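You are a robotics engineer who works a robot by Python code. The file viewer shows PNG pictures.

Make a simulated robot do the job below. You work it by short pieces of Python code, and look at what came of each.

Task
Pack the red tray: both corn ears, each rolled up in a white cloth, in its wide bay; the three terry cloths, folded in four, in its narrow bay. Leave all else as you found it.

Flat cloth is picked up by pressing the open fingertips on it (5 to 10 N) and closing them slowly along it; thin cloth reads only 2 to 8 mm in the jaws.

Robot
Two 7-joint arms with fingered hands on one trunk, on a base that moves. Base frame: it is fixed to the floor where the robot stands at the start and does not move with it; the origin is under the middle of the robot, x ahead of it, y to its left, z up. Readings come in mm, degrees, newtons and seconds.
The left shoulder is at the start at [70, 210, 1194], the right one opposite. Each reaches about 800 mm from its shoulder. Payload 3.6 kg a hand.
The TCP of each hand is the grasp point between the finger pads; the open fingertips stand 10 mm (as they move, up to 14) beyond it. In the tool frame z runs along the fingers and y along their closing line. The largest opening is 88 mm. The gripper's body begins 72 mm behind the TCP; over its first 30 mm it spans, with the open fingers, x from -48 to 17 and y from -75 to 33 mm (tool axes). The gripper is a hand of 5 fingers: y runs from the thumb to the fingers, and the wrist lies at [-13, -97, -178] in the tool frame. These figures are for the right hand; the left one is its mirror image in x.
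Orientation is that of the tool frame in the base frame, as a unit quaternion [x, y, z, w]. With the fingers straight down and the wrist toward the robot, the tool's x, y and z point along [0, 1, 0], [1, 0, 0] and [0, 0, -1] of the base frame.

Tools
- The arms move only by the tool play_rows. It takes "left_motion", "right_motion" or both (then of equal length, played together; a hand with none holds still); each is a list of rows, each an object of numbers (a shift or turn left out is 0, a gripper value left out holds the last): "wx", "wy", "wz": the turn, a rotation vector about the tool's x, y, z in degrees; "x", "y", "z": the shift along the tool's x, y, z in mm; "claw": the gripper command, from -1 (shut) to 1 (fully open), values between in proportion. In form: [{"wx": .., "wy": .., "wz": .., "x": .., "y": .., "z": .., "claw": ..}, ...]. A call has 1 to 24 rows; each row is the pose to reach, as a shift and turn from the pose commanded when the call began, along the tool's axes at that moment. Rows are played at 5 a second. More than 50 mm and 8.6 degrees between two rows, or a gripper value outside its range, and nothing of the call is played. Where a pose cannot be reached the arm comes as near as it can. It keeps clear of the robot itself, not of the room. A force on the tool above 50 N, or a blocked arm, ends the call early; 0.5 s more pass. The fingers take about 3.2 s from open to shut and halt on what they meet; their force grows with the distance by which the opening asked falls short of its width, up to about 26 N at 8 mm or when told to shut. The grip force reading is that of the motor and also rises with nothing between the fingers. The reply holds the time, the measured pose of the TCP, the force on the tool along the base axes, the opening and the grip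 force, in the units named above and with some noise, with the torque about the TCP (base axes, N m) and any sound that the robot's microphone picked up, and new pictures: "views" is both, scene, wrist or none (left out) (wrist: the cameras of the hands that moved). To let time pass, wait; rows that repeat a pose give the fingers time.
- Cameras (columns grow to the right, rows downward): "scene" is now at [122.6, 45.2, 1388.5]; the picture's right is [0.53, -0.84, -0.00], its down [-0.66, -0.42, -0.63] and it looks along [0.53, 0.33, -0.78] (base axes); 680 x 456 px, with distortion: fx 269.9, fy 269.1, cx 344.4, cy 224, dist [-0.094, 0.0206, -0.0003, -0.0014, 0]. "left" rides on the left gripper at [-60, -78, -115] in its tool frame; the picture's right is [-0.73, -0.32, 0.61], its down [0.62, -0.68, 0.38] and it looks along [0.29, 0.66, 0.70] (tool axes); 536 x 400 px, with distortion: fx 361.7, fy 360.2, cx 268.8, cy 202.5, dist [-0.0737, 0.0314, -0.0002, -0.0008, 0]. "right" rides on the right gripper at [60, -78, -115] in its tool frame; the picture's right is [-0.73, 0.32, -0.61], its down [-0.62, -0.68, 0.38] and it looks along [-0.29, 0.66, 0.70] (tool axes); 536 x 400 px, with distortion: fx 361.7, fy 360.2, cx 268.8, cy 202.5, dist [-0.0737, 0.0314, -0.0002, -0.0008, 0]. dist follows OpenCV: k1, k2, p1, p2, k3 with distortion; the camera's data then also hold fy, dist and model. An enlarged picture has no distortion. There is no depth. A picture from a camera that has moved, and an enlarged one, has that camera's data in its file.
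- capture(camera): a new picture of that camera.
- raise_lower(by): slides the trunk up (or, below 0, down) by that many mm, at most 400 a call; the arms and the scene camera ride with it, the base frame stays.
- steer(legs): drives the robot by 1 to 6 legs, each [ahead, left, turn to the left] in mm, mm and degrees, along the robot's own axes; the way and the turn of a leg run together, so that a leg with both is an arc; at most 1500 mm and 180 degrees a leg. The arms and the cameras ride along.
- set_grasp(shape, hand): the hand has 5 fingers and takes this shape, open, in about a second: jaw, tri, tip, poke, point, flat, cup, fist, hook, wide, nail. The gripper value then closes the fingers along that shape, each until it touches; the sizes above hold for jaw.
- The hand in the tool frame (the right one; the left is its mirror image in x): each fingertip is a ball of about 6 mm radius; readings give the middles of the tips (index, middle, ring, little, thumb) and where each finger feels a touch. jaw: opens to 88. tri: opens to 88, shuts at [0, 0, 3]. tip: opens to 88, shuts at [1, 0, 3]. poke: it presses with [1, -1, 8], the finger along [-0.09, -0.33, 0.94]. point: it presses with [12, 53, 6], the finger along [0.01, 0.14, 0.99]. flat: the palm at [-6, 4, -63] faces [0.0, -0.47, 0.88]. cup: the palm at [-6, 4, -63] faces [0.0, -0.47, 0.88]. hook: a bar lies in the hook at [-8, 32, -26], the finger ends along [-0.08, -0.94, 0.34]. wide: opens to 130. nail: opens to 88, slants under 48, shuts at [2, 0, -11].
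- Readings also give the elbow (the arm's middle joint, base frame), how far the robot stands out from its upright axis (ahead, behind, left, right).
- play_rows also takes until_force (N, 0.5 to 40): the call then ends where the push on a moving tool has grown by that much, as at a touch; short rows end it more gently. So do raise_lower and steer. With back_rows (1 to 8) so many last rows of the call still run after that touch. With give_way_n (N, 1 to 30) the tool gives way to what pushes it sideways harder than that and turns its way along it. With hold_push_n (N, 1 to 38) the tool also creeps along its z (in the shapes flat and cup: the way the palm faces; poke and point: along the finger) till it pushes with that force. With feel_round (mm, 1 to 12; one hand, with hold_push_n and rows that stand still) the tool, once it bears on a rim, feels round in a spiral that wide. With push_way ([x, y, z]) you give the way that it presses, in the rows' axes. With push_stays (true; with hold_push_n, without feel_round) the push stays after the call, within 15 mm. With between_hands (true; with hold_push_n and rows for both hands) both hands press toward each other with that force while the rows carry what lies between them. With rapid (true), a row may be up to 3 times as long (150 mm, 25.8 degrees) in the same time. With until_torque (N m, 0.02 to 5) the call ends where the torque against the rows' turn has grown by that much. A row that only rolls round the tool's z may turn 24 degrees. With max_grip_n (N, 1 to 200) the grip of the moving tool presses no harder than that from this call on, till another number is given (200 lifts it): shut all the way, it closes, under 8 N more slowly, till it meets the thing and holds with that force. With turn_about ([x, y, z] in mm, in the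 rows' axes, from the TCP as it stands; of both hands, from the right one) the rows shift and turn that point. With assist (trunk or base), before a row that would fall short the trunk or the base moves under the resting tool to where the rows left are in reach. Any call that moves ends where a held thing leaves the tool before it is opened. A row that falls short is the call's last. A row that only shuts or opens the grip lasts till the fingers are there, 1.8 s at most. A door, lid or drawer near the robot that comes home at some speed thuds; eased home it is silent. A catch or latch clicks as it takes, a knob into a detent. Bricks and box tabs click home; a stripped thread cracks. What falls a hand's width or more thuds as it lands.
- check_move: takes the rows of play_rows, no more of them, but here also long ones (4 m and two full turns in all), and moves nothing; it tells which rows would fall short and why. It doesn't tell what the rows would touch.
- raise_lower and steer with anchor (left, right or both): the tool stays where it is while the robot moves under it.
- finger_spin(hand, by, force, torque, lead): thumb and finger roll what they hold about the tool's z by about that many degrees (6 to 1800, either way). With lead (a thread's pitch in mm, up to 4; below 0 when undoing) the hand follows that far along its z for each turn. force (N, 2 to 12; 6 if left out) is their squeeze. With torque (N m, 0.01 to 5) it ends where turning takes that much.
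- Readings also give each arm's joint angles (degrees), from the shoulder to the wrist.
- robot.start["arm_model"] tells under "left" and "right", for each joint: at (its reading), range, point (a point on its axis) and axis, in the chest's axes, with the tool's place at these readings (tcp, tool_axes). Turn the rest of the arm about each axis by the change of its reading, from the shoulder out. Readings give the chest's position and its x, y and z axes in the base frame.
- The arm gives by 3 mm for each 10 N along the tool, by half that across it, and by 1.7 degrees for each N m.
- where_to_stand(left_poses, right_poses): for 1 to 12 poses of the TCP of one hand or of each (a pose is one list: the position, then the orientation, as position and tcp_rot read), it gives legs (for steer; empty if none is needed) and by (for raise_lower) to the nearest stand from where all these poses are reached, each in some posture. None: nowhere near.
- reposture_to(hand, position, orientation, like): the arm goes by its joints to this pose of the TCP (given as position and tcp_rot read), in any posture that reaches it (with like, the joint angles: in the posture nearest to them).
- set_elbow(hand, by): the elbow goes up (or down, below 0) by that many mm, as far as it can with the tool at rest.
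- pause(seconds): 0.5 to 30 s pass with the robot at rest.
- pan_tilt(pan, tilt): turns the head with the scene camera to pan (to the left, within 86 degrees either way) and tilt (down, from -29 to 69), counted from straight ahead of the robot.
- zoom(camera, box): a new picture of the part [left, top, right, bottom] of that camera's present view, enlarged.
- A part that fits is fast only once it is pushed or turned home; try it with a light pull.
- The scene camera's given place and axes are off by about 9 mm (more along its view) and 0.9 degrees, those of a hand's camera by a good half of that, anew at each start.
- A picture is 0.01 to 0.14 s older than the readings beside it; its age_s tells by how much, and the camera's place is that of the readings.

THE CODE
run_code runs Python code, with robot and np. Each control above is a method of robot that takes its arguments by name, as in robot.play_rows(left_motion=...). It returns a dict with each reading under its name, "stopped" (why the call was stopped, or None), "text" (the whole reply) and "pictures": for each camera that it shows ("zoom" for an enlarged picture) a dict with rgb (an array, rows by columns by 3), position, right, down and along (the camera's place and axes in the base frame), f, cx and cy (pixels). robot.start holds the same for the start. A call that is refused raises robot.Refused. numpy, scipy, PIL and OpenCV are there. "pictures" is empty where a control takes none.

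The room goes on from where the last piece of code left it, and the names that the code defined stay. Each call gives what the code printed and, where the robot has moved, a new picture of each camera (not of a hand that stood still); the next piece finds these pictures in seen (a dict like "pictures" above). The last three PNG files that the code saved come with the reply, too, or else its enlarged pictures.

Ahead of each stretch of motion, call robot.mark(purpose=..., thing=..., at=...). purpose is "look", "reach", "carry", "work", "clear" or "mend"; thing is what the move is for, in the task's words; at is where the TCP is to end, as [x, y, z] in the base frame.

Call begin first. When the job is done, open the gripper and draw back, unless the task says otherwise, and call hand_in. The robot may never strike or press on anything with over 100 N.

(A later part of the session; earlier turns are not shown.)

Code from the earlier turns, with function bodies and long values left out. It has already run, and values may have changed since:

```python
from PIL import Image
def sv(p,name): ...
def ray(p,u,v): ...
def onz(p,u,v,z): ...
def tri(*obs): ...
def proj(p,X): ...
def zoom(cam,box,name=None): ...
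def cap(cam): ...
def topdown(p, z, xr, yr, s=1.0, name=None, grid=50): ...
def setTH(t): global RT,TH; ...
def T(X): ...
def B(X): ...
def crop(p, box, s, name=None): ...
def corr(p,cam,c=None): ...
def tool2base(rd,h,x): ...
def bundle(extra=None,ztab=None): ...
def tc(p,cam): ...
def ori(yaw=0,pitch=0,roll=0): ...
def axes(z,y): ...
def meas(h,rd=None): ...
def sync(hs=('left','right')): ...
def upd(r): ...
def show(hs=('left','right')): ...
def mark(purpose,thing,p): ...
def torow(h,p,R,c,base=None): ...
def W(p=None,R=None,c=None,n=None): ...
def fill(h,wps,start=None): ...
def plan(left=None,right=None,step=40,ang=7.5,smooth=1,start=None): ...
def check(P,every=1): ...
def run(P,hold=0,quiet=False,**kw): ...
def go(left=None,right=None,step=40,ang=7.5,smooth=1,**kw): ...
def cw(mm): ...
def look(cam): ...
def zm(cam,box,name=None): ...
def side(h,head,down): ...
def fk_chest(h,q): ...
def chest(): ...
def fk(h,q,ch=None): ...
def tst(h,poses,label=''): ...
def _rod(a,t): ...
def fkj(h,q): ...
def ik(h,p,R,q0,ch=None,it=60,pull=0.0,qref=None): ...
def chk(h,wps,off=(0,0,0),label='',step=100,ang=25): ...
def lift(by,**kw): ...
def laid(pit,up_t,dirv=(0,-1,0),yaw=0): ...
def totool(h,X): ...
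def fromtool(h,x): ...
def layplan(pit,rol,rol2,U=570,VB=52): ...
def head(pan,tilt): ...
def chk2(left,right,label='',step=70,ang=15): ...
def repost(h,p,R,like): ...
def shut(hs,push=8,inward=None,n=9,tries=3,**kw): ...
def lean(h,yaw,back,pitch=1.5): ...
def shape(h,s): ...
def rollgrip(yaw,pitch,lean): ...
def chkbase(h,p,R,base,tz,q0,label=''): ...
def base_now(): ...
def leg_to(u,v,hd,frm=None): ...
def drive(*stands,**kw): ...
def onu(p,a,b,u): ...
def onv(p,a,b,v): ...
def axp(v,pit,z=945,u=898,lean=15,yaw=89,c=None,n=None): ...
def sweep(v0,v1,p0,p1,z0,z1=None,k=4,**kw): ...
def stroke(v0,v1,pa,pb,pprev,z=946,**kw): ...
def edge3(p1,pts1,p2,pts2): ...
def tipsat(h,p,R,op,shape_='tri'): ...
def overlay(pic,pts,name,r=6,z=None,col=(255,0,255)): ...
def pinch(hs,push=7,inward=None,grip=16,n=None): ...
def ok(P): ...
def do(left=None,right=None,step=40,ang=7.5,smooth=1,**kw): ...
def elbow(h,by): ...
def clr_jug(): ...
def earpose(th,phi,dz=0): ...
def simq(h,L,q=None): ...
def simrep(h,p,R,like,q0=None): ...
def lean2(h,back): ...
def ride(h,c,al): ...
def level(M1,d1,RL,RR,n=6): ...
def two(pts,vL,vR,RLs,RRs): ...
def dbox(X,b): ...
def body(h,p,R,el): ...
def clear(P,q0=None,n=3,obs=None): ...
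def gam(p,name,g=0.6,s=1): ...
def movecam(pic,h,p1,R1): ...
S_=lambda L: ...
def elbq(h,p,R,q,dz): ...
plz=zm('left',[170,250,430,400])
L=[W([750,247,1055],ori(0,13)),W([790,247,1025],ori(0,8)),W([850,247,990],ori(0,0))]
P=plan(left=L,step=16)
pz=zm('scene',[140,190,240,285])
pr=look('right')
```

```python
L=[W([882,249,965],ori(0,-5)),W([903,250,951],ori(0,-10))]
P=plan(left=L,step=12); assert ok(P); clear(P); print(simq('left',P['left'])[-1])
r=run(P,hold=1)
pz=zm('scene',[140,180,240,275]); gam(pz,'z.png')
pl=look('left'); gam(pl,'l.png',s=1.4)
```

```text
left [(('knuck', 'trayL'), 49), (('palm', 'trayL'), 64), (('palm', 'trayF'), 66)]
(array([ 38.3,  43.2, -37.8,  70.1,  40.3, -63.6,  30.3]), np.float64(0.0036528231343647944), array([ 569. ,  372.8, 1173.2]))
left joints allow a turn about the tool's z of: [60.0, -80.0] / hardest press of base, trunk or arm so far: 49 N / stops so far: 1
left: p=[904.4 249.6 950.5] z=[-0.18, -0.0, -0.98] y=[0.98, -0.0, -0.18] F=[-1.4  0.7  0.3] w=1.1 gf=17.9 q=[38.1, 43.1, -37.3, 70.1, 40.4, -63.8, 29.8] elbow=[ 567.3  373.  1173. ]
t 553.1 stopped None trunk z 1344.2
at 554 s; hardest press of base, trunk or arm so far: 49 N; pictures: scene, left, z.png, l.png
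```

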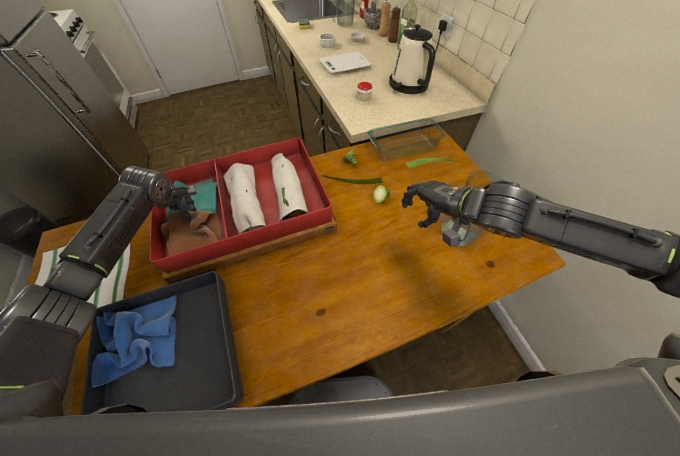

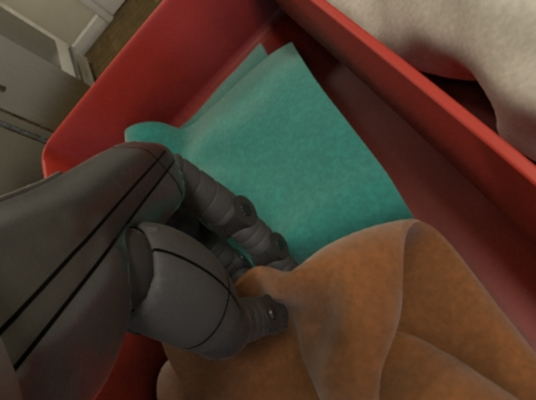

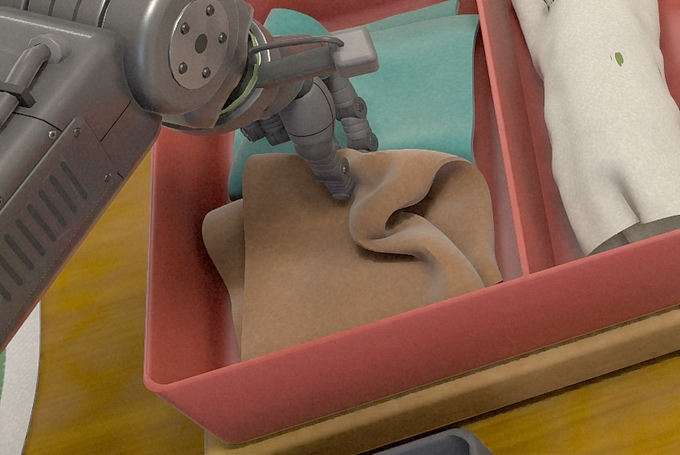

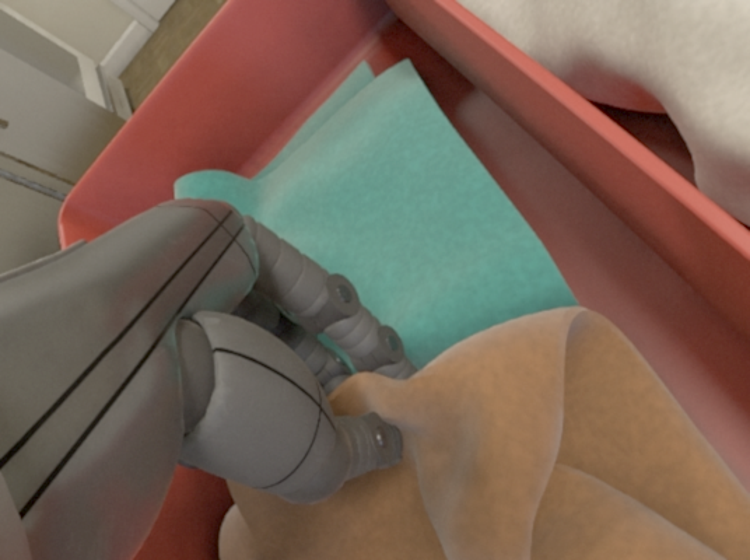

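```python
L=[W([917,250,957],ori(0,-8),cw(24),n=5),W([945,250,966],ori(0,-2),cw(28),n=3),W([945,255,1010],ori(0,4),cw(30),n=2),W([900,290,1090],ori(0,8),cw(30),n=3)]
P=plan(left=L,step=30); assert ok(P); clear(P)
mark('clear','brown terry cloth',[900,290,1090])
r=run(P,hold=0)
pz=zm('scene',[145,170,245,265]); gam(pz,'z.png')
pl=look('left'); gam(pl,'l.png',s=1.4)
```

```text
left [(('knuck', 'trayL'), 49), (('palm', 'trayL'), 64), (('knuck', 'floor'), 76)]
left joints allow a turn about the tool's z of: [90.0, -30.0] / hardest press of base, trunk or arm so far: 49 N / stops so far: 1
left: p=[ 901.1  289.7 1089.4] z=[0.14, -0.0, -0.99] y=[0.99, -0.0, 0.14] F=[ 0.  -0.7 -0.2] w=30.5 gf=0.1 q=[31.4, 61.7, -29.1, 97.7, 38.5, -62.3, 41.7] elbow=[ 528.6  454.3 1222. ]
t 556.9 stopped None trunk z 1343.6
at 557 s; hardest press of base, trunk or arm so far: 49 N; pictures: scene, left, z.png, l.png
```

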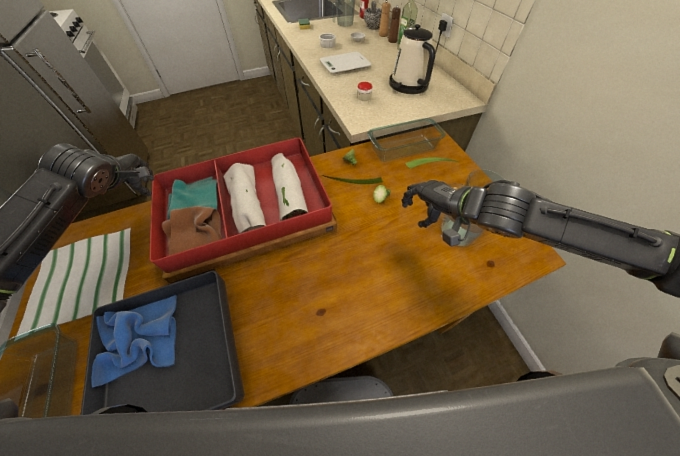

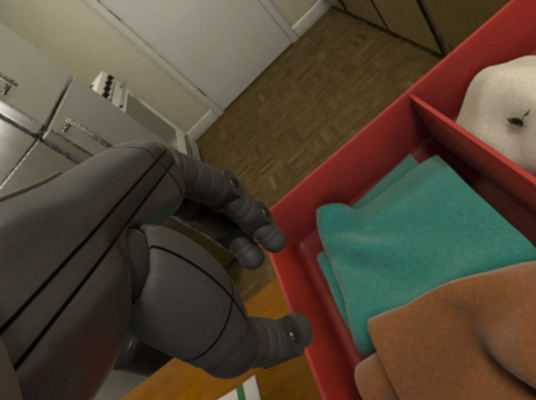

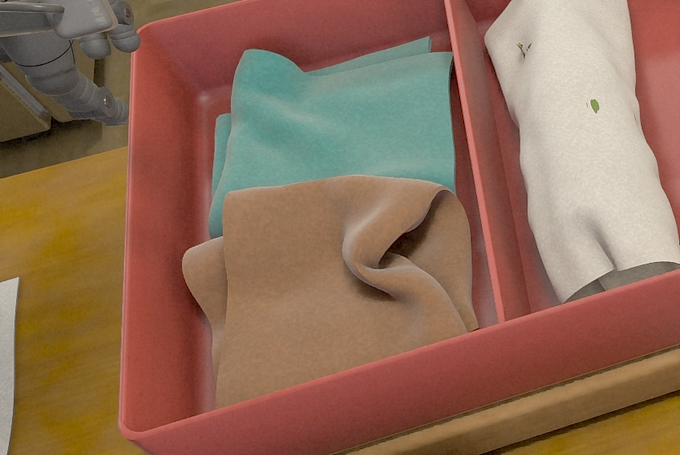

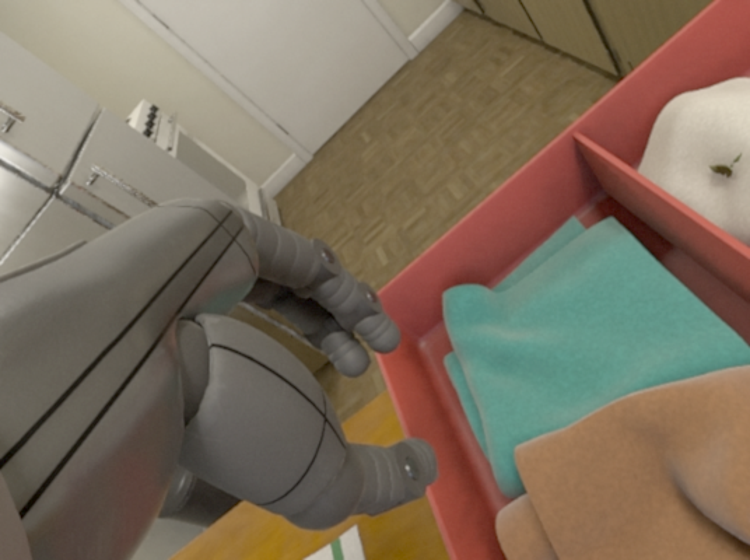

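```python
pz=zm('scene',[155,195,235,262]); gam(pz,'z.png',0.5)
im=topdown(pz,940,(770,970),(150,360),3.4,None,grid=25); Image.fromarray(np.clip((im/255.)**0.55*255,0,255).astype(np.uint8)).save('t.png')
print(pz['position'])
```

```text
[ 352.2    5.9 1532.9]
at 557 s; hardest press of base, trunk or arm so far: 49 N; pictures: z.png, t.png
```

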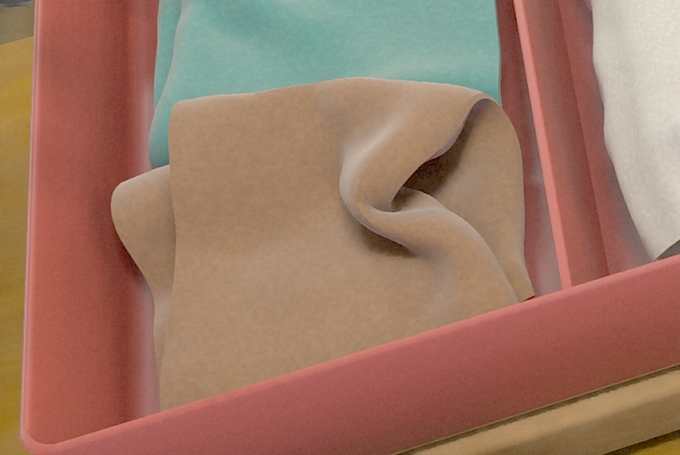

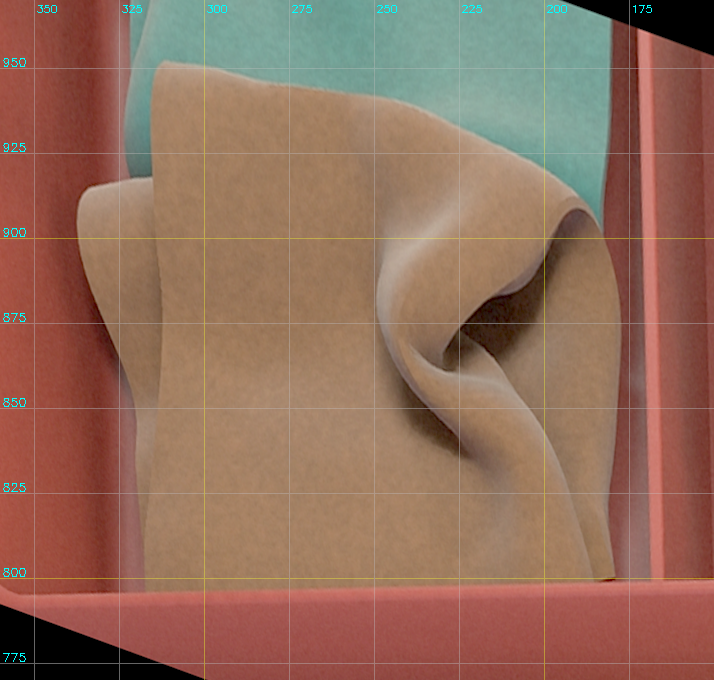

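```python
Hh=np.array([835,262,1020.])
P=plan(left=[W(Hh,ori(-20,-8),cw(30))],step=30); assert ok(P); clear(P); print(simq('left',P['left'])[-1])
mark('mend','brown terry cloth pleat',[858,232,958])
r=run(P,hold=1)
pz2=zm('scene',[155,195,235,262]); gam(pz2,'z.png',0.5)
pl=look('left'); gam(pl,'l.png',0.55,s=1.5)
```

```text
left [(('knuck', 'trayL'), 96), (('palm', 'trayF'), 100), (('knuck', 'trayF'), 102)]
(array([ 29.8,  62.1, -35. ,  96.5,  56.5, -63.1,  19.8]), np.float64(0.004043856014339091), array([ 525.3,  454.7, 1218.1]))
left joints allow a turn about the tool's z of: [70.0, -40.0] / hardest press of base, trunk or arm so far: 49 N / stops so far: 1
left: p=[ 835.9  261.8 1019.6] z=[-0.13, 0.04, -0.99] y=[0.93, -0.34, -0.14] F=[-0.3  0.9 -0.5] w=30.5 gf=0.1 q=[29.3, 62.0, -34.4, 96.6, 56.5, -63.2, 19.8] elbow=[ 523.8  455.6 1218. ]
t 558.3 stopped None trunk z 1343.6
at 558 s; hardest press of base, trunk or arm so far: 49 N; pictures: scene, left, z.png, l.png
```

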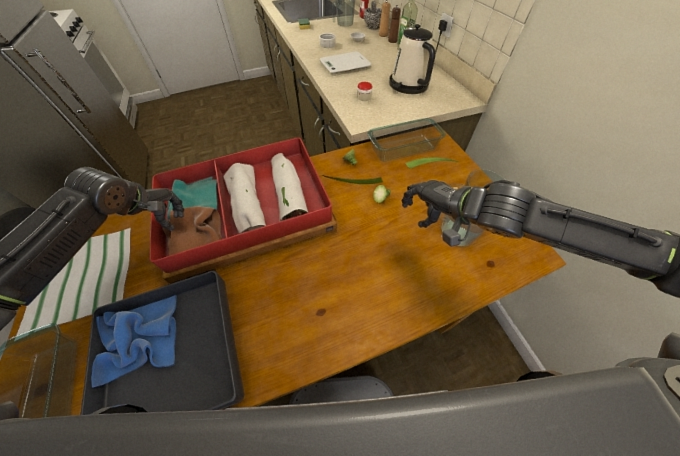

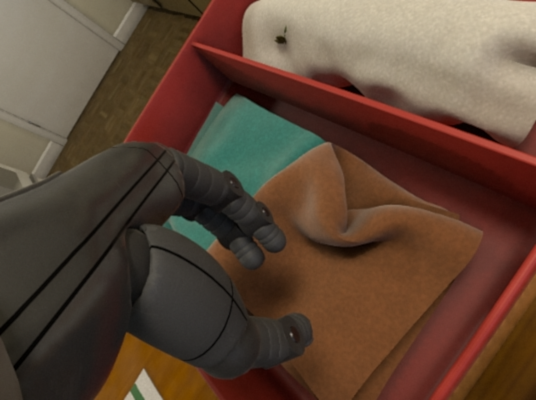

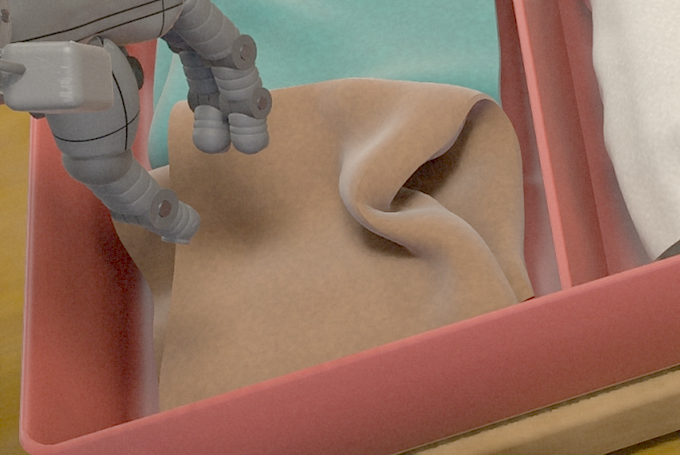

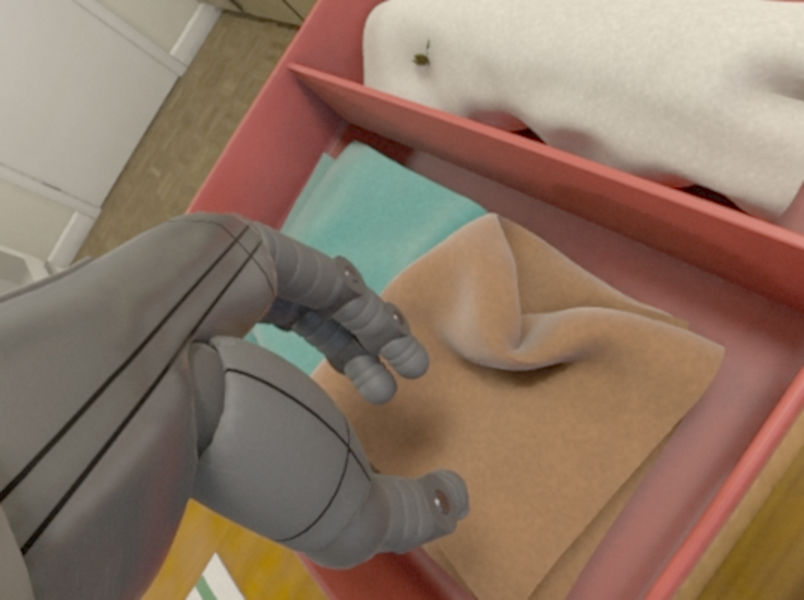

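```python
s=1/1.5
for nm,a,b in [('far corner',(485,97),(495,214)),('crook',(392,205),(521,347)),('under NR',(535,297),(690,324)),('lobe tip',(360,215),(515,366)),('pleat end',(415,252),(585,360))]:
    print(nm,tri((pz2,*a),(pl,b[0]*s,b[1]*s)))
for z in (925,932): print([onz(pl,a*s,b*s,z).round(0).tolist() for a,b in [(724,350),(620,480),(530,595),(570,598)]])
im=topdown(pl,930,(770,970),(150,360),3.4,None,grid=25); Image.fromarray(np.clip((im/255.)**0.55*255,0,255).astype(np.uint8)).save('t.png')
```

```text
far corner (array([899.3, 185.1, 951.5]), [0.7, 0.7])
crook (array([855.7, 226.7, 948.8]), [1.3, 1.3])
under NR (array([812.1, 183.6, 923.1]), [0.2, 0.2])
lobe tip (array([847.9, 234.6, 958.3]), [0.2, 0.2])
pleat end (array([829.4, 218.2, 949.9]), [0.1, 0.1])
[[796.0, 186.0, 925.0], [800.0, 249.0, 925.0], [802.0, 308.0, 925.0], [790.0, 297.0, 925.0]]
[[795.0, 188.0, 932.0], [799.0, 248.0, 932.0], [800.0, 305.0, 932.0], [789.0, 295.0, 932.0]]
at 558 s; hardest press of base, trunk or arm so far: 49 N; pictures: t.png
```

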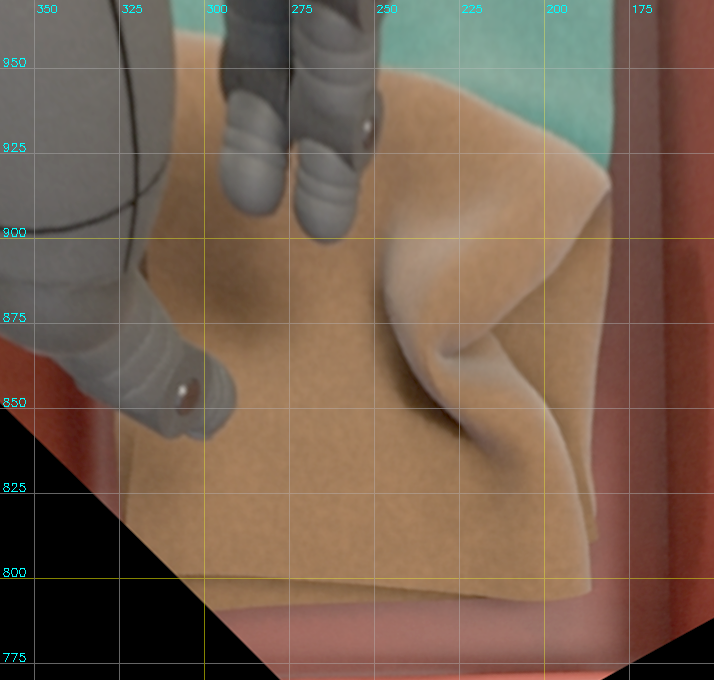

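```python
Rp=ori(-40,-4)
L=[W([826,260,985],Rp,cw(4),n=5),W([826,260,947],n=3),W([860,226,949],n=4),W([888,202,958],n=3),W([905,194,969],n=2),W([905,210,1020],n=3),W([880,290,1050],ori(-10,8),n=3)]
P=plan(left=L,step=30); assert ok(P); clear(P); print([round(q[5]) for q,e,el in simq('left',P['left'])])
r=run(P,hold=0)
pz2=zm('scene',[150,175,240,262]); gam(pz2,'z.png',0.5)
pl=look('left'); gam(pl,'l.png',0.55,s=1.5)
```

```text
left [(('palm', 'trayF'), 33), (('knuck', 'div'), 47), (('palm', 'trayL'), 51)]
[-60, -58, -55, -53, -51, -50, -49, -48, -48, -49, -50, -51, -52, -53, -54, -54, -55, -57, -58, -60, -59, -57, -54, -51, -50]
left joints allow a turn about the tool's z of: [60.0, -70.0] / hardest press of base, trunk or arm so far: 49 N / stops so far: 1
left joints allow a turn about the tool's z of: [90.0, -40.0] / hardest press of base, trunk or arm so far: 49 N / stops so far: 1
left: p=[ 881.2  290.3 1049.5] z=[0.14, -0.03, -0.99] y=[0.98, -0.17, 0.14] F=[ 0.  -0.6 -0.3] w=5.5 gf=0.1 q=[23.4, 65.1, -28.8, 97.6, 44.4, -49.8, 33.3] elbow=[ 507.9  469.3 1225. ]
t 564.4 stopped None trunk z 1344.8
at 564 s; hardest press of base, trunk or arm so far: 49 N; pictures: scene, left, z.png, l.png
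```

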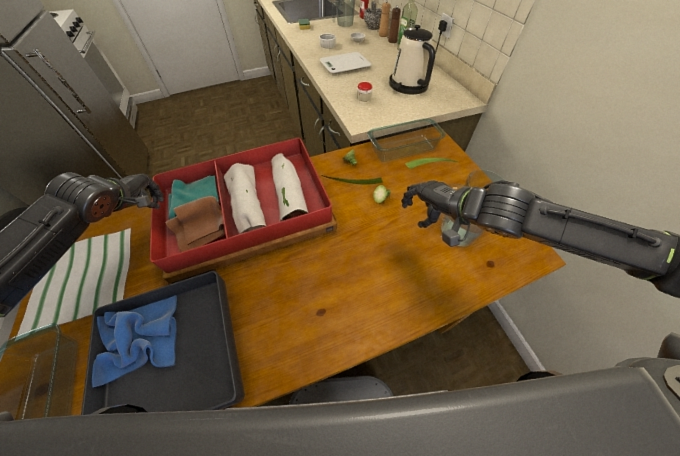

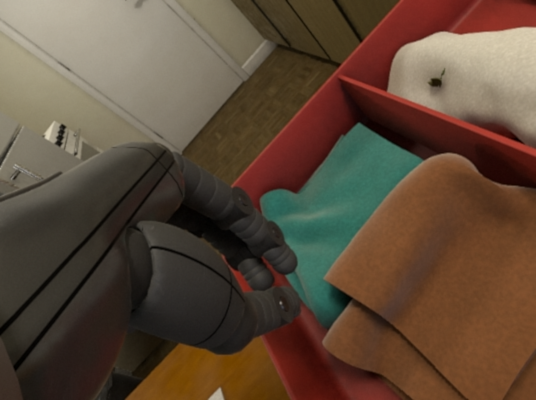

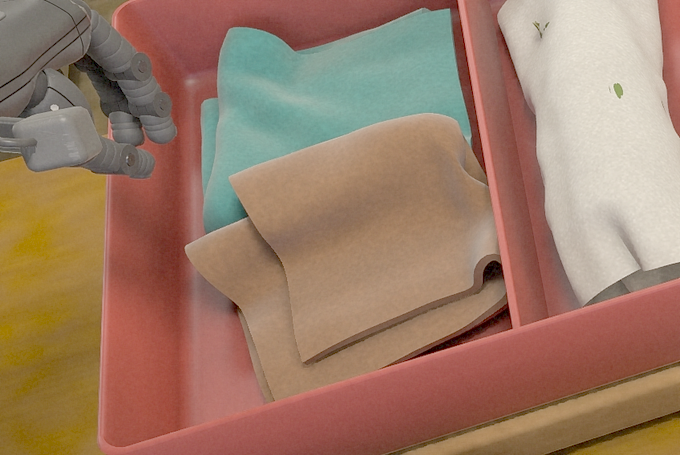

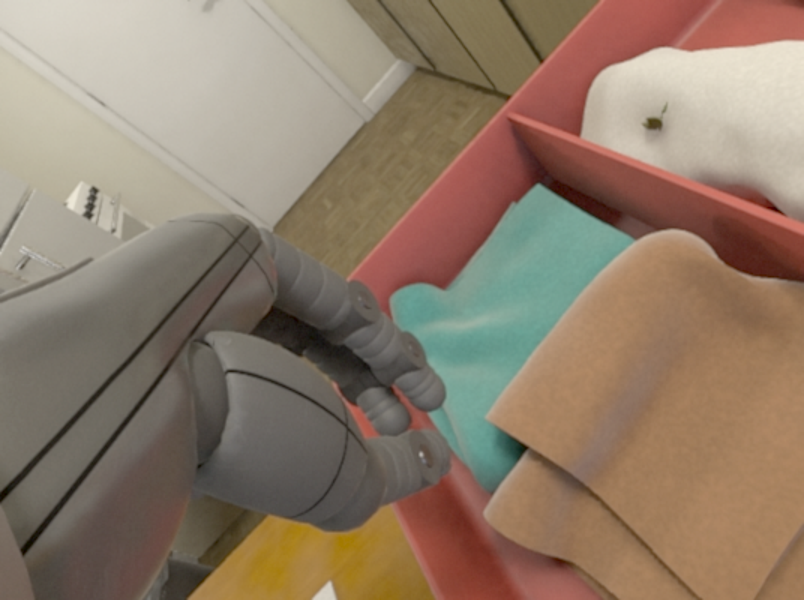

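```python
def td(p,z,ur,vr,s=3.2,name='t.png',g=0.55):
    im=topdown(p,z,ur,vr,s,None,grid=25); Image.fromarray(np.clip((im/255.)**g*255,0,255).astype(np.uint8)).save(name)
td(pz2,938,(770,1090),(150,360),2.6)
s=1/1.5
for nm,a,b in [('top FL',(230,177),(487,418)),('inner FL',(186,247),(486,514)),('top FR',(450,117),(690,236))]:
    print(nm,tri((pz2,*a),(pl,b[0]*s,b[1]*s)))
pzz=zm('scene',[160,190,230,255]); gam(pzz,'z.png',0.5)
```

```text
top FL (array([924.7, 290.2, 970.6]), [0.7, 0.7])
inner FL (array([904.4, 322.3, 948.8]), [1.0, 1.0])
top FR (array([919.1, 176.9, 974.2]), [3.1, 3.1])
at 564 s; hardest press of base, trunk or arm so far: 49 N; pictures: t.png, z.png
```

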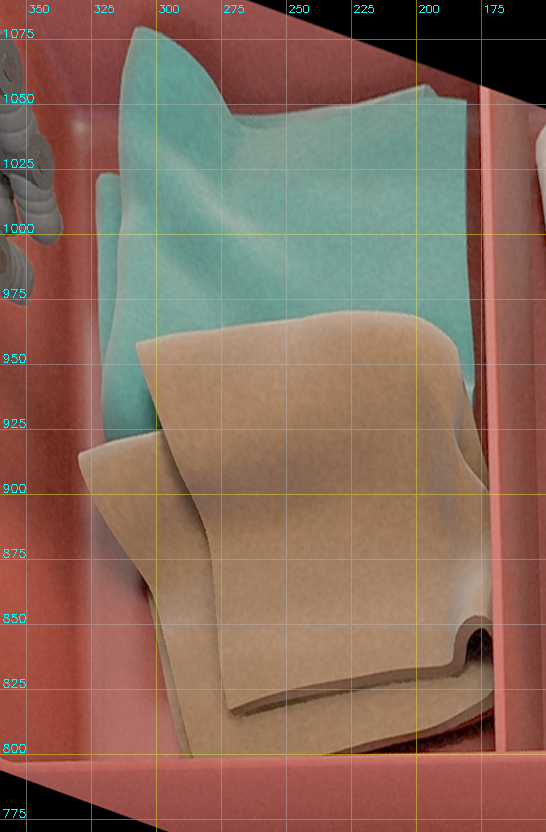

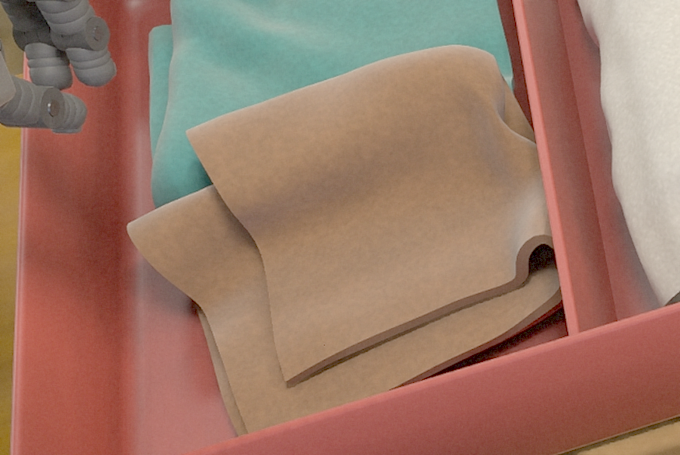

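```python
Re=ori(-72,30); Ge=np.array([903,270,960.])
P=plan(left=[W(Ge+[-8,28,30],Re,cw(30))],step=30); print(ok(P)); clear(P); print(simq('left',P['left'])[-1])
P2=plan(left=[W(Ge+[-8,28,30],Re,cw(30)),W(Ge),W(Ge+[-22,24,0])],step=30); print(ok(P2)); clear(P2,n=5); print(simq('left',P2['left'])[-1])
```

```text
True
left [(('palm', 'trayL'), 39), (('knuck', 'trayL'), 48), (('heel', 'trayL'), 67)]
(array([  57.2,   42.7,  -77. ,   11.6,  164. ,  -81. , -113.7]), np.float64(2.4354624053471507), array([ 609.8,  351.3, 1217.8]))
CHECK 12 ['left hand would fall short: row 10, 11, 12 (row 10: joint 6 at its end (1 is at the shoulder); short by 6.0 mm and 1.0 degrees; the last pose is in reach with the trunk moved by -150.0 mm; with assist the robot looks for a place from which the rows are in reach)']
False
left [(('palm', 'trayL'), 8), (('knuck', 'trayL'), 19), (('heel', 'trayL'), 36), (('cam', 'trayL'), 37), (('cam', 'trayF'), 37)]
(array([  50.2,   41.4,  -50.7,   13.3,  141.5,  -80.7, -113.9]), np.float64(4.2472022530010864), array([ 600.6,  352.6, 1202.2]))
at 564 s; hardest press of base, trunk or arm so far: 49 N; pictures: scene
```

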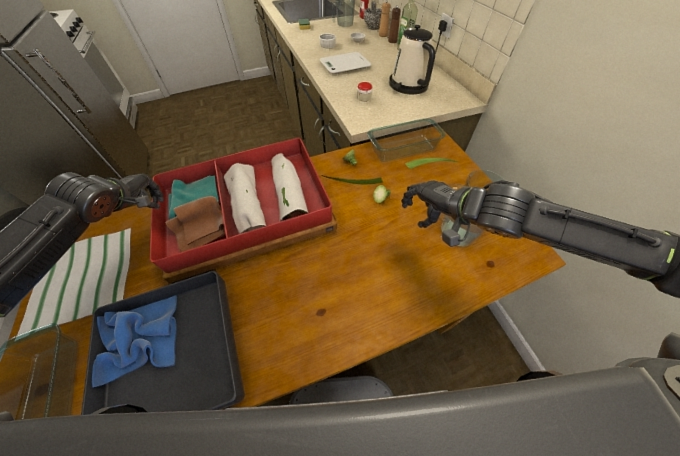

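```python
s=1/1.5
e=edge3(pzz,[(187,133),(200,160),(212,183),(245,225),(263,258),(272,320)],pl,S_.__call__([]) or [(a*s,b*s) for a,b in [(487,418),(530,447),(580,478),(640,545),(695,598)]]); print(e)
e=edge3(pzz,[(128,228),(160,270),(198,306),(215,360)],pl,[(a*s,b*s) for a,b in [(486,514),(520,547),(572,562),(606,598)]]); print(e)
print('green FL',tri((pz2,232,29),(pl,392*s,295*s)),'green notch',tri((pz2,297,52),(pl,446*s,290*s)),'green FR',tri((pz2,450,10),(pl,541*s,184*s)))
print(pl['position'],pz2['position'])
```

```text
[(array([914.1, 286.4, 979.3]), 0.1), (array([900.1, 282.4, 977.7]), 0.0), (array([887.4, 278.4, 977.2]), 0.0), (array([883.1, 277.4, 954.6]), 0.1), (array([880.8, 279.9, 935.8]), 0.1), (array([851.7, 278.6, 932.5]), 0.0)]
[(array([876.9, 308.5, 976.2]), 0.0), (array([913.6, 332.5, 908.2]), 0.0), (array([882.1, 313.5, 916.7]), 0.0), (array([971.9, 378. , 770.3]), 0.7)]
green FL (array([1047.8,  293.7,  964.1]), [1.0, 1.0]) green notch (array([1045.7,  269.8,  937.6]), [0.5, 0.5]) green FR (array([1049.7,  180.4,  938. ]), [0.2, 0.2])
[ 777.9  243.7 1159.6] [ 352.1    6.  1534.1]
at 564 s; hardest press of base, trunk or arm so far: 49 N; pictures: none, as the robot has not moved
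```

```python
Rs=ori(0,20,6)
L=[W([1000,262,1015],ori(0,18,4),cw(4)),W([1032,256,954],Rs,n=4),W([1034,285,952],n=3),W([1034,310,948],n=3),W([1034,311,945],n=2),W([1015,300,1005],n=3),W([850,275,1030],ori(-10,8),cw(28))]
P=plan(left=L,step=30); print(ok(P),len(P['left'])); clear(P,n=5); print([round(q[3]) for q,e,el in simq('left',P['left'])])
```

```text
True 25
left [(('knuck', 'trayL'), 12), (('palm', 'trayL'), 14), (('heel', 'trayL'), 34), (('cam', 'div'), 37), (('knuck', 'trayB'), 41)]
[92, 86, 78, 70, 63, 57, 50, 44, 39, 37, 36, 35, 33, 32, 31, 33, 40, 49, 57, 66, 76, 84, 91, 98, 104]
at 564 s; hardest press of base, trunk or arm so far: 49 N; pictures: scene
```

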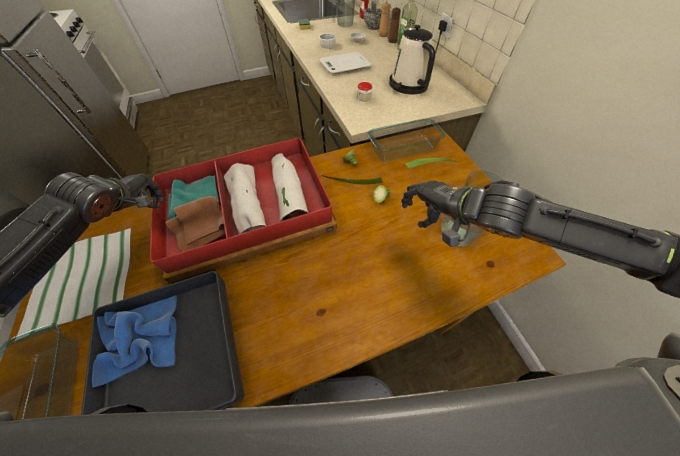

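```python
Rs=ori(0,20,14)
mark('work','green terry cloth',[1034,305,946])
P=plan(left=[W([1000,260,1015],ori(0,18,8),cw(4)),W([1032,256,956],Rs,n=3)],step=35); assert ok(P); clear(P); run(P,quiet=True)
P=plan(left=[W([1034,282,953],n=4),W([1034,305,948],n=4),W([1034,306,944],n=2)],step=30); assert ok(P); clear(P); r=run(P,until_force=5)
P=plan(left=[W([1020,298,1005],n=3),W([850,275,1030],ori(-10,8),cw(28))],step=35); assert ok(P); run(P,quiet=True)
pz2=zm('scene',[150,170,240,262]); gam(pz2,'z.png',0.5)
pl=look('left'); gam(pl,'l.png',0.55,s=1.5)
```

```text
left [(('cam', 'div'), 24), (('cam', 'rolls'), 25), (('knuck', 'trayB'), 50)]
left joints allow a turn about the tool's z of: [20.0, -30.0] / hardest press of base, trunk or arm so far: 49 N / stops so far: 1
left [(('knuck', 'trayL'), 17), (('palm', 'trayL'), 22), (('cam', 'div'), 23)]
left joints allow a turn about the tool's z of: [10.0, -20.0] / hardest press of base, trunk or arm so far: 49 N / stops so far: 1
left: p=[1035.3  305.2  943.8] z=[0.33, 0.24, -0.91] y=[0.94, 0.0, 0.34] F=[ 1.5 -1.3  1. ] w=2.8 gf=0.1 q=[48.6, 28.0, -35.3, 30.8, -1.2, -24.2, 40.2] elbow=[ 607.9  291.1 1179. ]
t 569.5 stopped None trunk z 1344.8
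left joints allow a turn about the tool's z of: [100.0, -40.0] / hardest press of base, trunk or arm so far: 49 N / stops so far: 1
at 572 s; hardest press of base, trunk or arm so far: 49 N; pictures: scene, left, z.png, l.png
```

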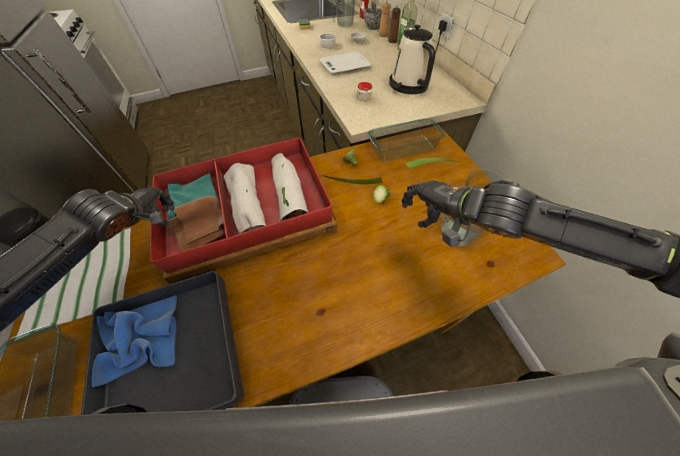

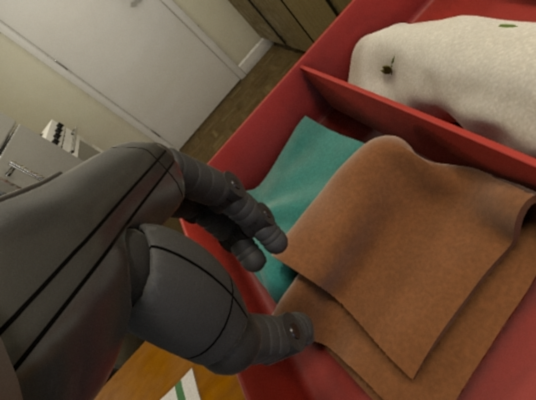

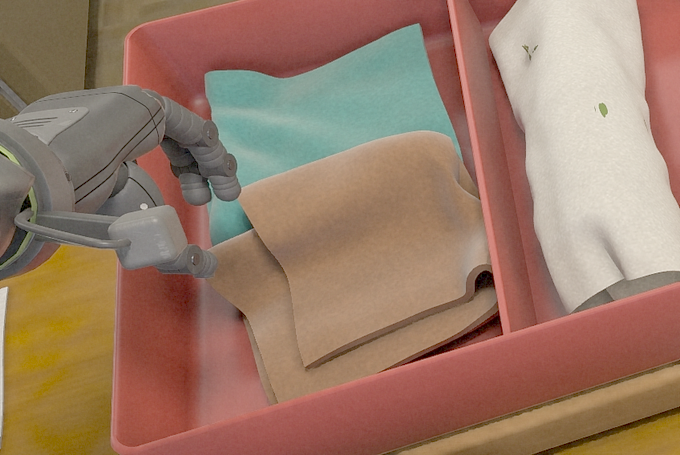

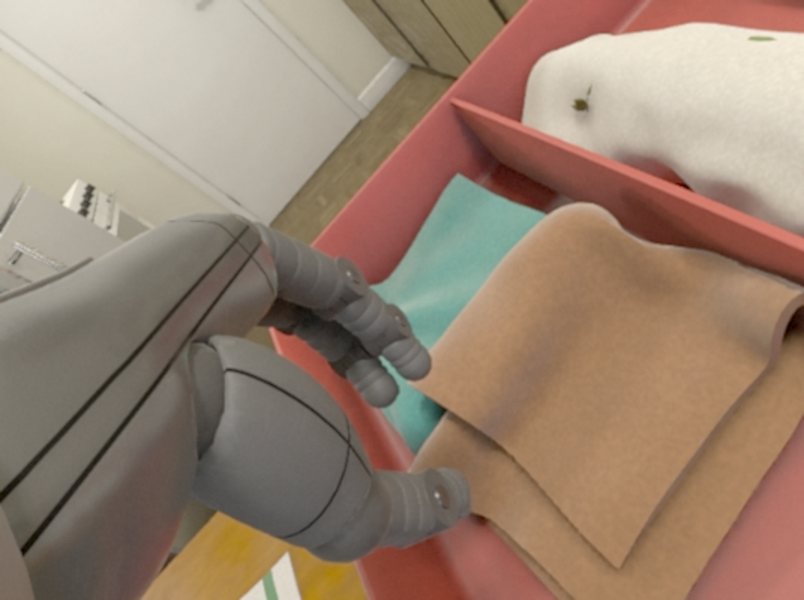

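```python
s=1/1.5
for z in (958,968,978):
    print(z,[onz(pl,a*s,b*s,z).round(0).tolist() for a,b in [(415,385),(440,340),(480,290)]],[onz(pz2,a,b,z).round(0).tolist() for a,b in [(237,187),(270,176),(320,160)]])
print(tri((pz2,305,367),(pl,620*s,568*s)))
```

```text
958 [[934.0, 293.0, 958.0], [944.0, 269.0, 958.0], [948.0, 238.0, 958.0]] [[940.0, 296.0, 958.0], [942.0, 278.0, 958.0], [945.0, 251.0, 958.0]]
968 [[924.0, 290.0, 968.0], [933.0, 267.0, 968.0], [937.0, 237.0, 968.0]] [[930.0, 291.0, 968.0], [932.0, 274.0, 968.0], [935.0, 247.0, 968.0]]
978 [[914.0, 286.0, 978.0], [922.0, 265.0, 978.0], [926.0, 237.0, 978.0]] [[920.0, 286.0, 978.0], [922.0, 269.0, 978.0], [924.0, 243.0, 978.0]]
(array([819.3, 272.7, 934.8]), [0.5, 0.5])
at 572 s; hardest press of base, trunk or arm so far: 49 N; pictures: none, as the robot has not moved
```

```python
G=np.array([913,270,966.]); Rg=ori(3,0)
mark('mend','brown terry cloth',G)
P=plan(left=[W(G+[0,0,45],Rg,cw(36),n=3),W(G,n=3)],step=35); assert ok(P); run(P,quiet=True)
r=shut(['left'],0,n=8,max_grip_n=16)
P=plan(left=[W([905,268,1000],n=3),W([880,262,1090],ori(0,15),n=5)],step=25); assert ok(P); run(P,hold=1)
pz2=zm('scene',[120,150,240,262]); gam(pz2,'z.png',0.6)
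pl=look('left'); gam(pl,'l.png',0.6)
```

```text
left joints allow a turn about the tool's z of: [80.0, -40.0] / hardest press of base, trunk or arm so far: 49 N / stops so far: 1
shut: None [('left', 0.0, 15.9)]
left: p=[914.3 270.6 966.1] z=[-0.0, 0.0, -1.0] y=[1.0, 0.05, -0.0] F=[-0.3 -0.1  0.5] w=0.0 gf=15.9 q=[32.9, 47.7, -35.4, 77.7, 32.8, -57.2, 39.0] elbow=[ 549.3  397.7 1174. ]
t 577.5 stopped None trunk z 1344.3
left joints allow a turn about the tool's z of: [110.0, -20.0] / hardest press of base, trunk or arm so far: 49 N / stops so far: 1
left: p=[ 880.7  262.1 1089.6] z=[0.26, -0.0, -0.97] y=[0.97, -0.0, 0.26] F=[ 0.6 -1.3 -0.6] w=0.0 gf=15.8 q=[24.9, 62.7, -28.4, 107.5, 27.1, -60.8, 53.0] elbow=[ 514.   461.4 1216. ]
t 579.6 stopped None trunk z 1344.2
at 580 s; hardest press of base, trunk or arm so far: 49 N; pictures: scene, left, z.png, l.png
```

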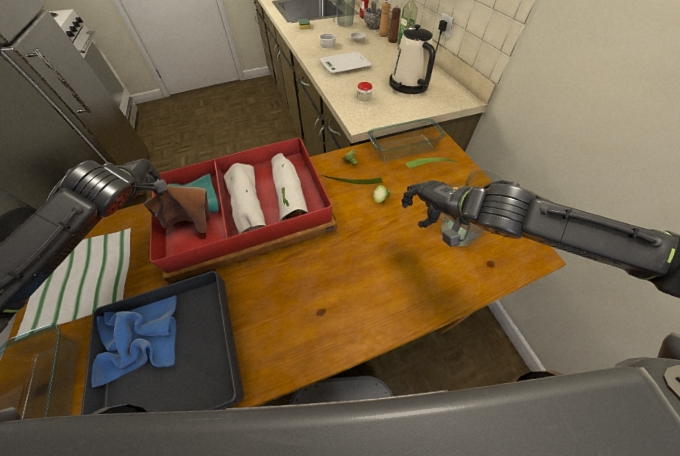

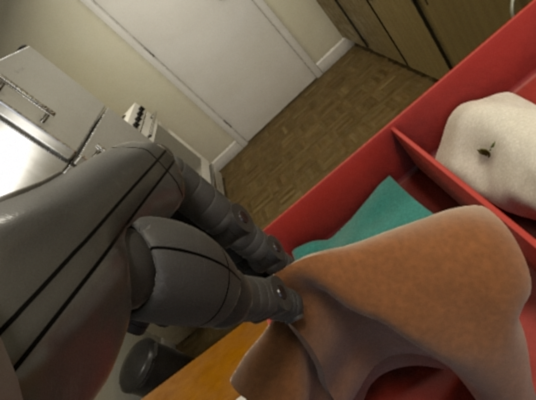

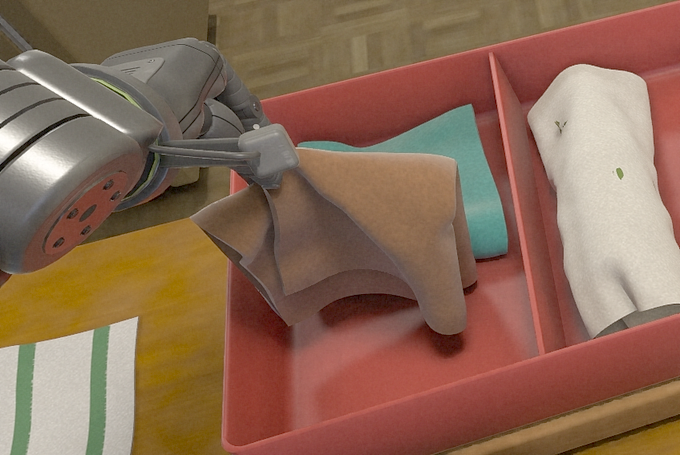

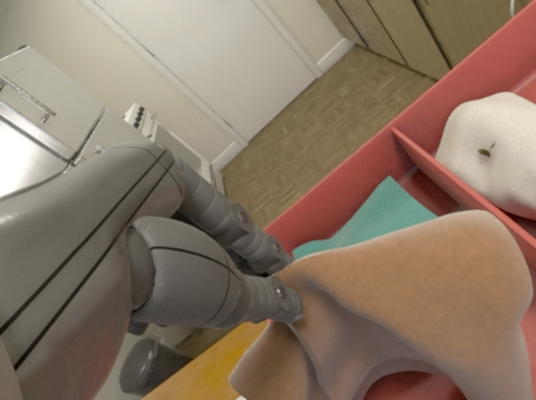

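```python
P=plan(left=[W([875,258,1150],ori(0,26)),W([860,230,1215],ori(-8,40))],step=25); assert ok(P); run(P,hold=2)
pz2=zm('scene',[100,110,250,262]); gam(pz2,'z.png',0.6)
pr=look('right'); gam(pr,'r.png',0.6)
```

```text
left_mean force: [1.3, -2.52, 1.23] / right_mean force: [1.91, -1.64, -1.21] / left joints allow a turn about the tool's z of: [30.0, -30.0] / hardest press of base, trunk or arm so far: 49 N / stops so far: 1
left: p=[ 861.2  230.2 1214.7] z=[0.64, -0.09, -0.77] y=[0.76, -0.1, 0.64] F=[ 0.9 -2.5  0.8] w=0.0 gf=16.0 q=[14.5, 71.0, -16.1, 125.7, 9.4, -52.5, 66.5] elbow=[ 486.8  490.8 1247. ]
t 583.8 stopped None trunk z 1344.2
at 585 s; hardest press of base, trunk or arm so far: 49 N; pictures: scene, left, z.png, r.png
```

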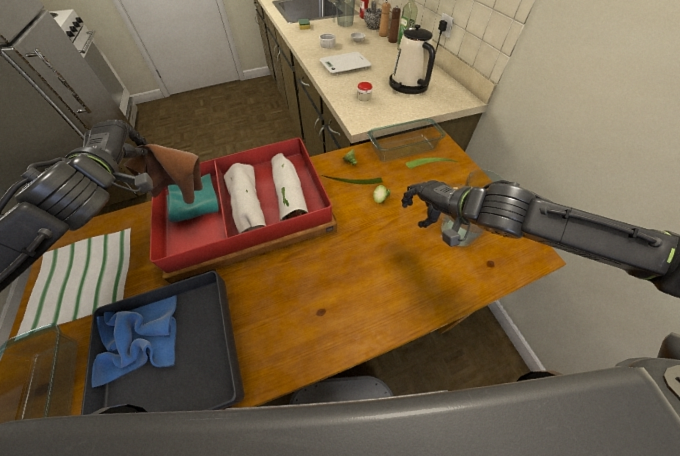

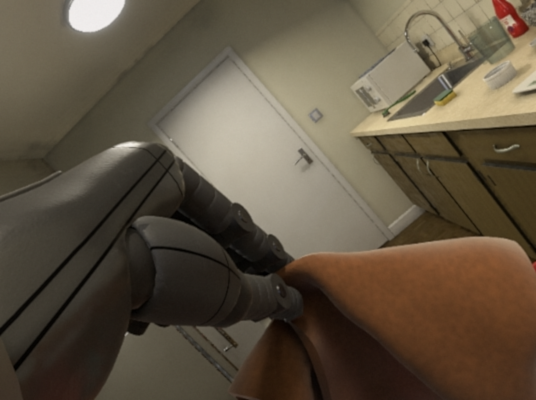

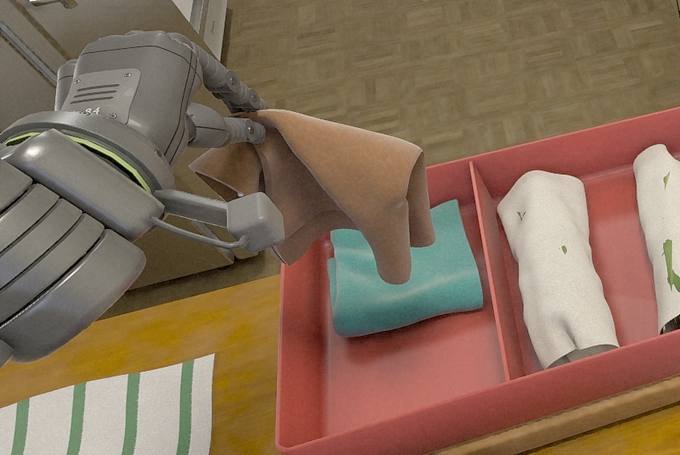

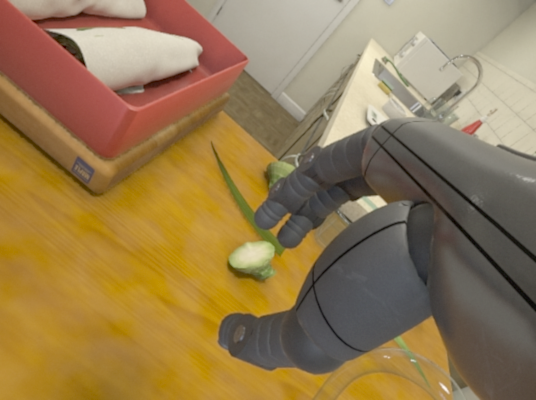

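```python
pg=zm('scene',[160,165,230,230]); td(pg,935,(880,1090),(150,360),3.0)
mark('mend','brown terry cloth',[610,0,1080])
r=drive((86,-11,0))
P=plan(left=[W([625,40,1130],ori(-35,22))],step=28); assert ok(P); clear(P); run(P,hold=2)
pz=zm('scene',[240,140,400,270]); gam(pz,'z.png',0.6)
pr=look('right'); gam(pr,'r.png',0.6)
```

```text
base [ 82.2 -14.1  -0.2] None
['hardest press of base, trunk or arm so far: 49 N', 'stops so far: 1']
left [(('fore1.0', 'bin'), 208), (('fore0.8', 'bin'), 217), (('fore0.6', 'bin'), 230)]
left_mean force: [0.36, -1.92, 0.0] / right_mean force: [2.01, -0.99, -0.92] / left joints allow a turn about the tool's z of: [200.0, -30.0] / hardest press of base, trunk or arm so far: 49 N / stops so far: 1
left: p=[ 624.2   38.8 1130.3] z=[0.31, -0.22, -0.93] y=[0.76, -0.53, 0.38] F=[-0.2 -1.4  0.3] w=0.0 gf=15.9 q=[42.9, 38.9, -49.6, 117.8, 33.7, -56.7, 29.2] elbow=[ 342.6  370.9 1172. ]
t 590.4 stopped None trunk z 1344.4
at 591 s; hardest press of base, trunk or arm so far: 49 N; pictures: scene, right, left, t.png, z.png, r.png
```

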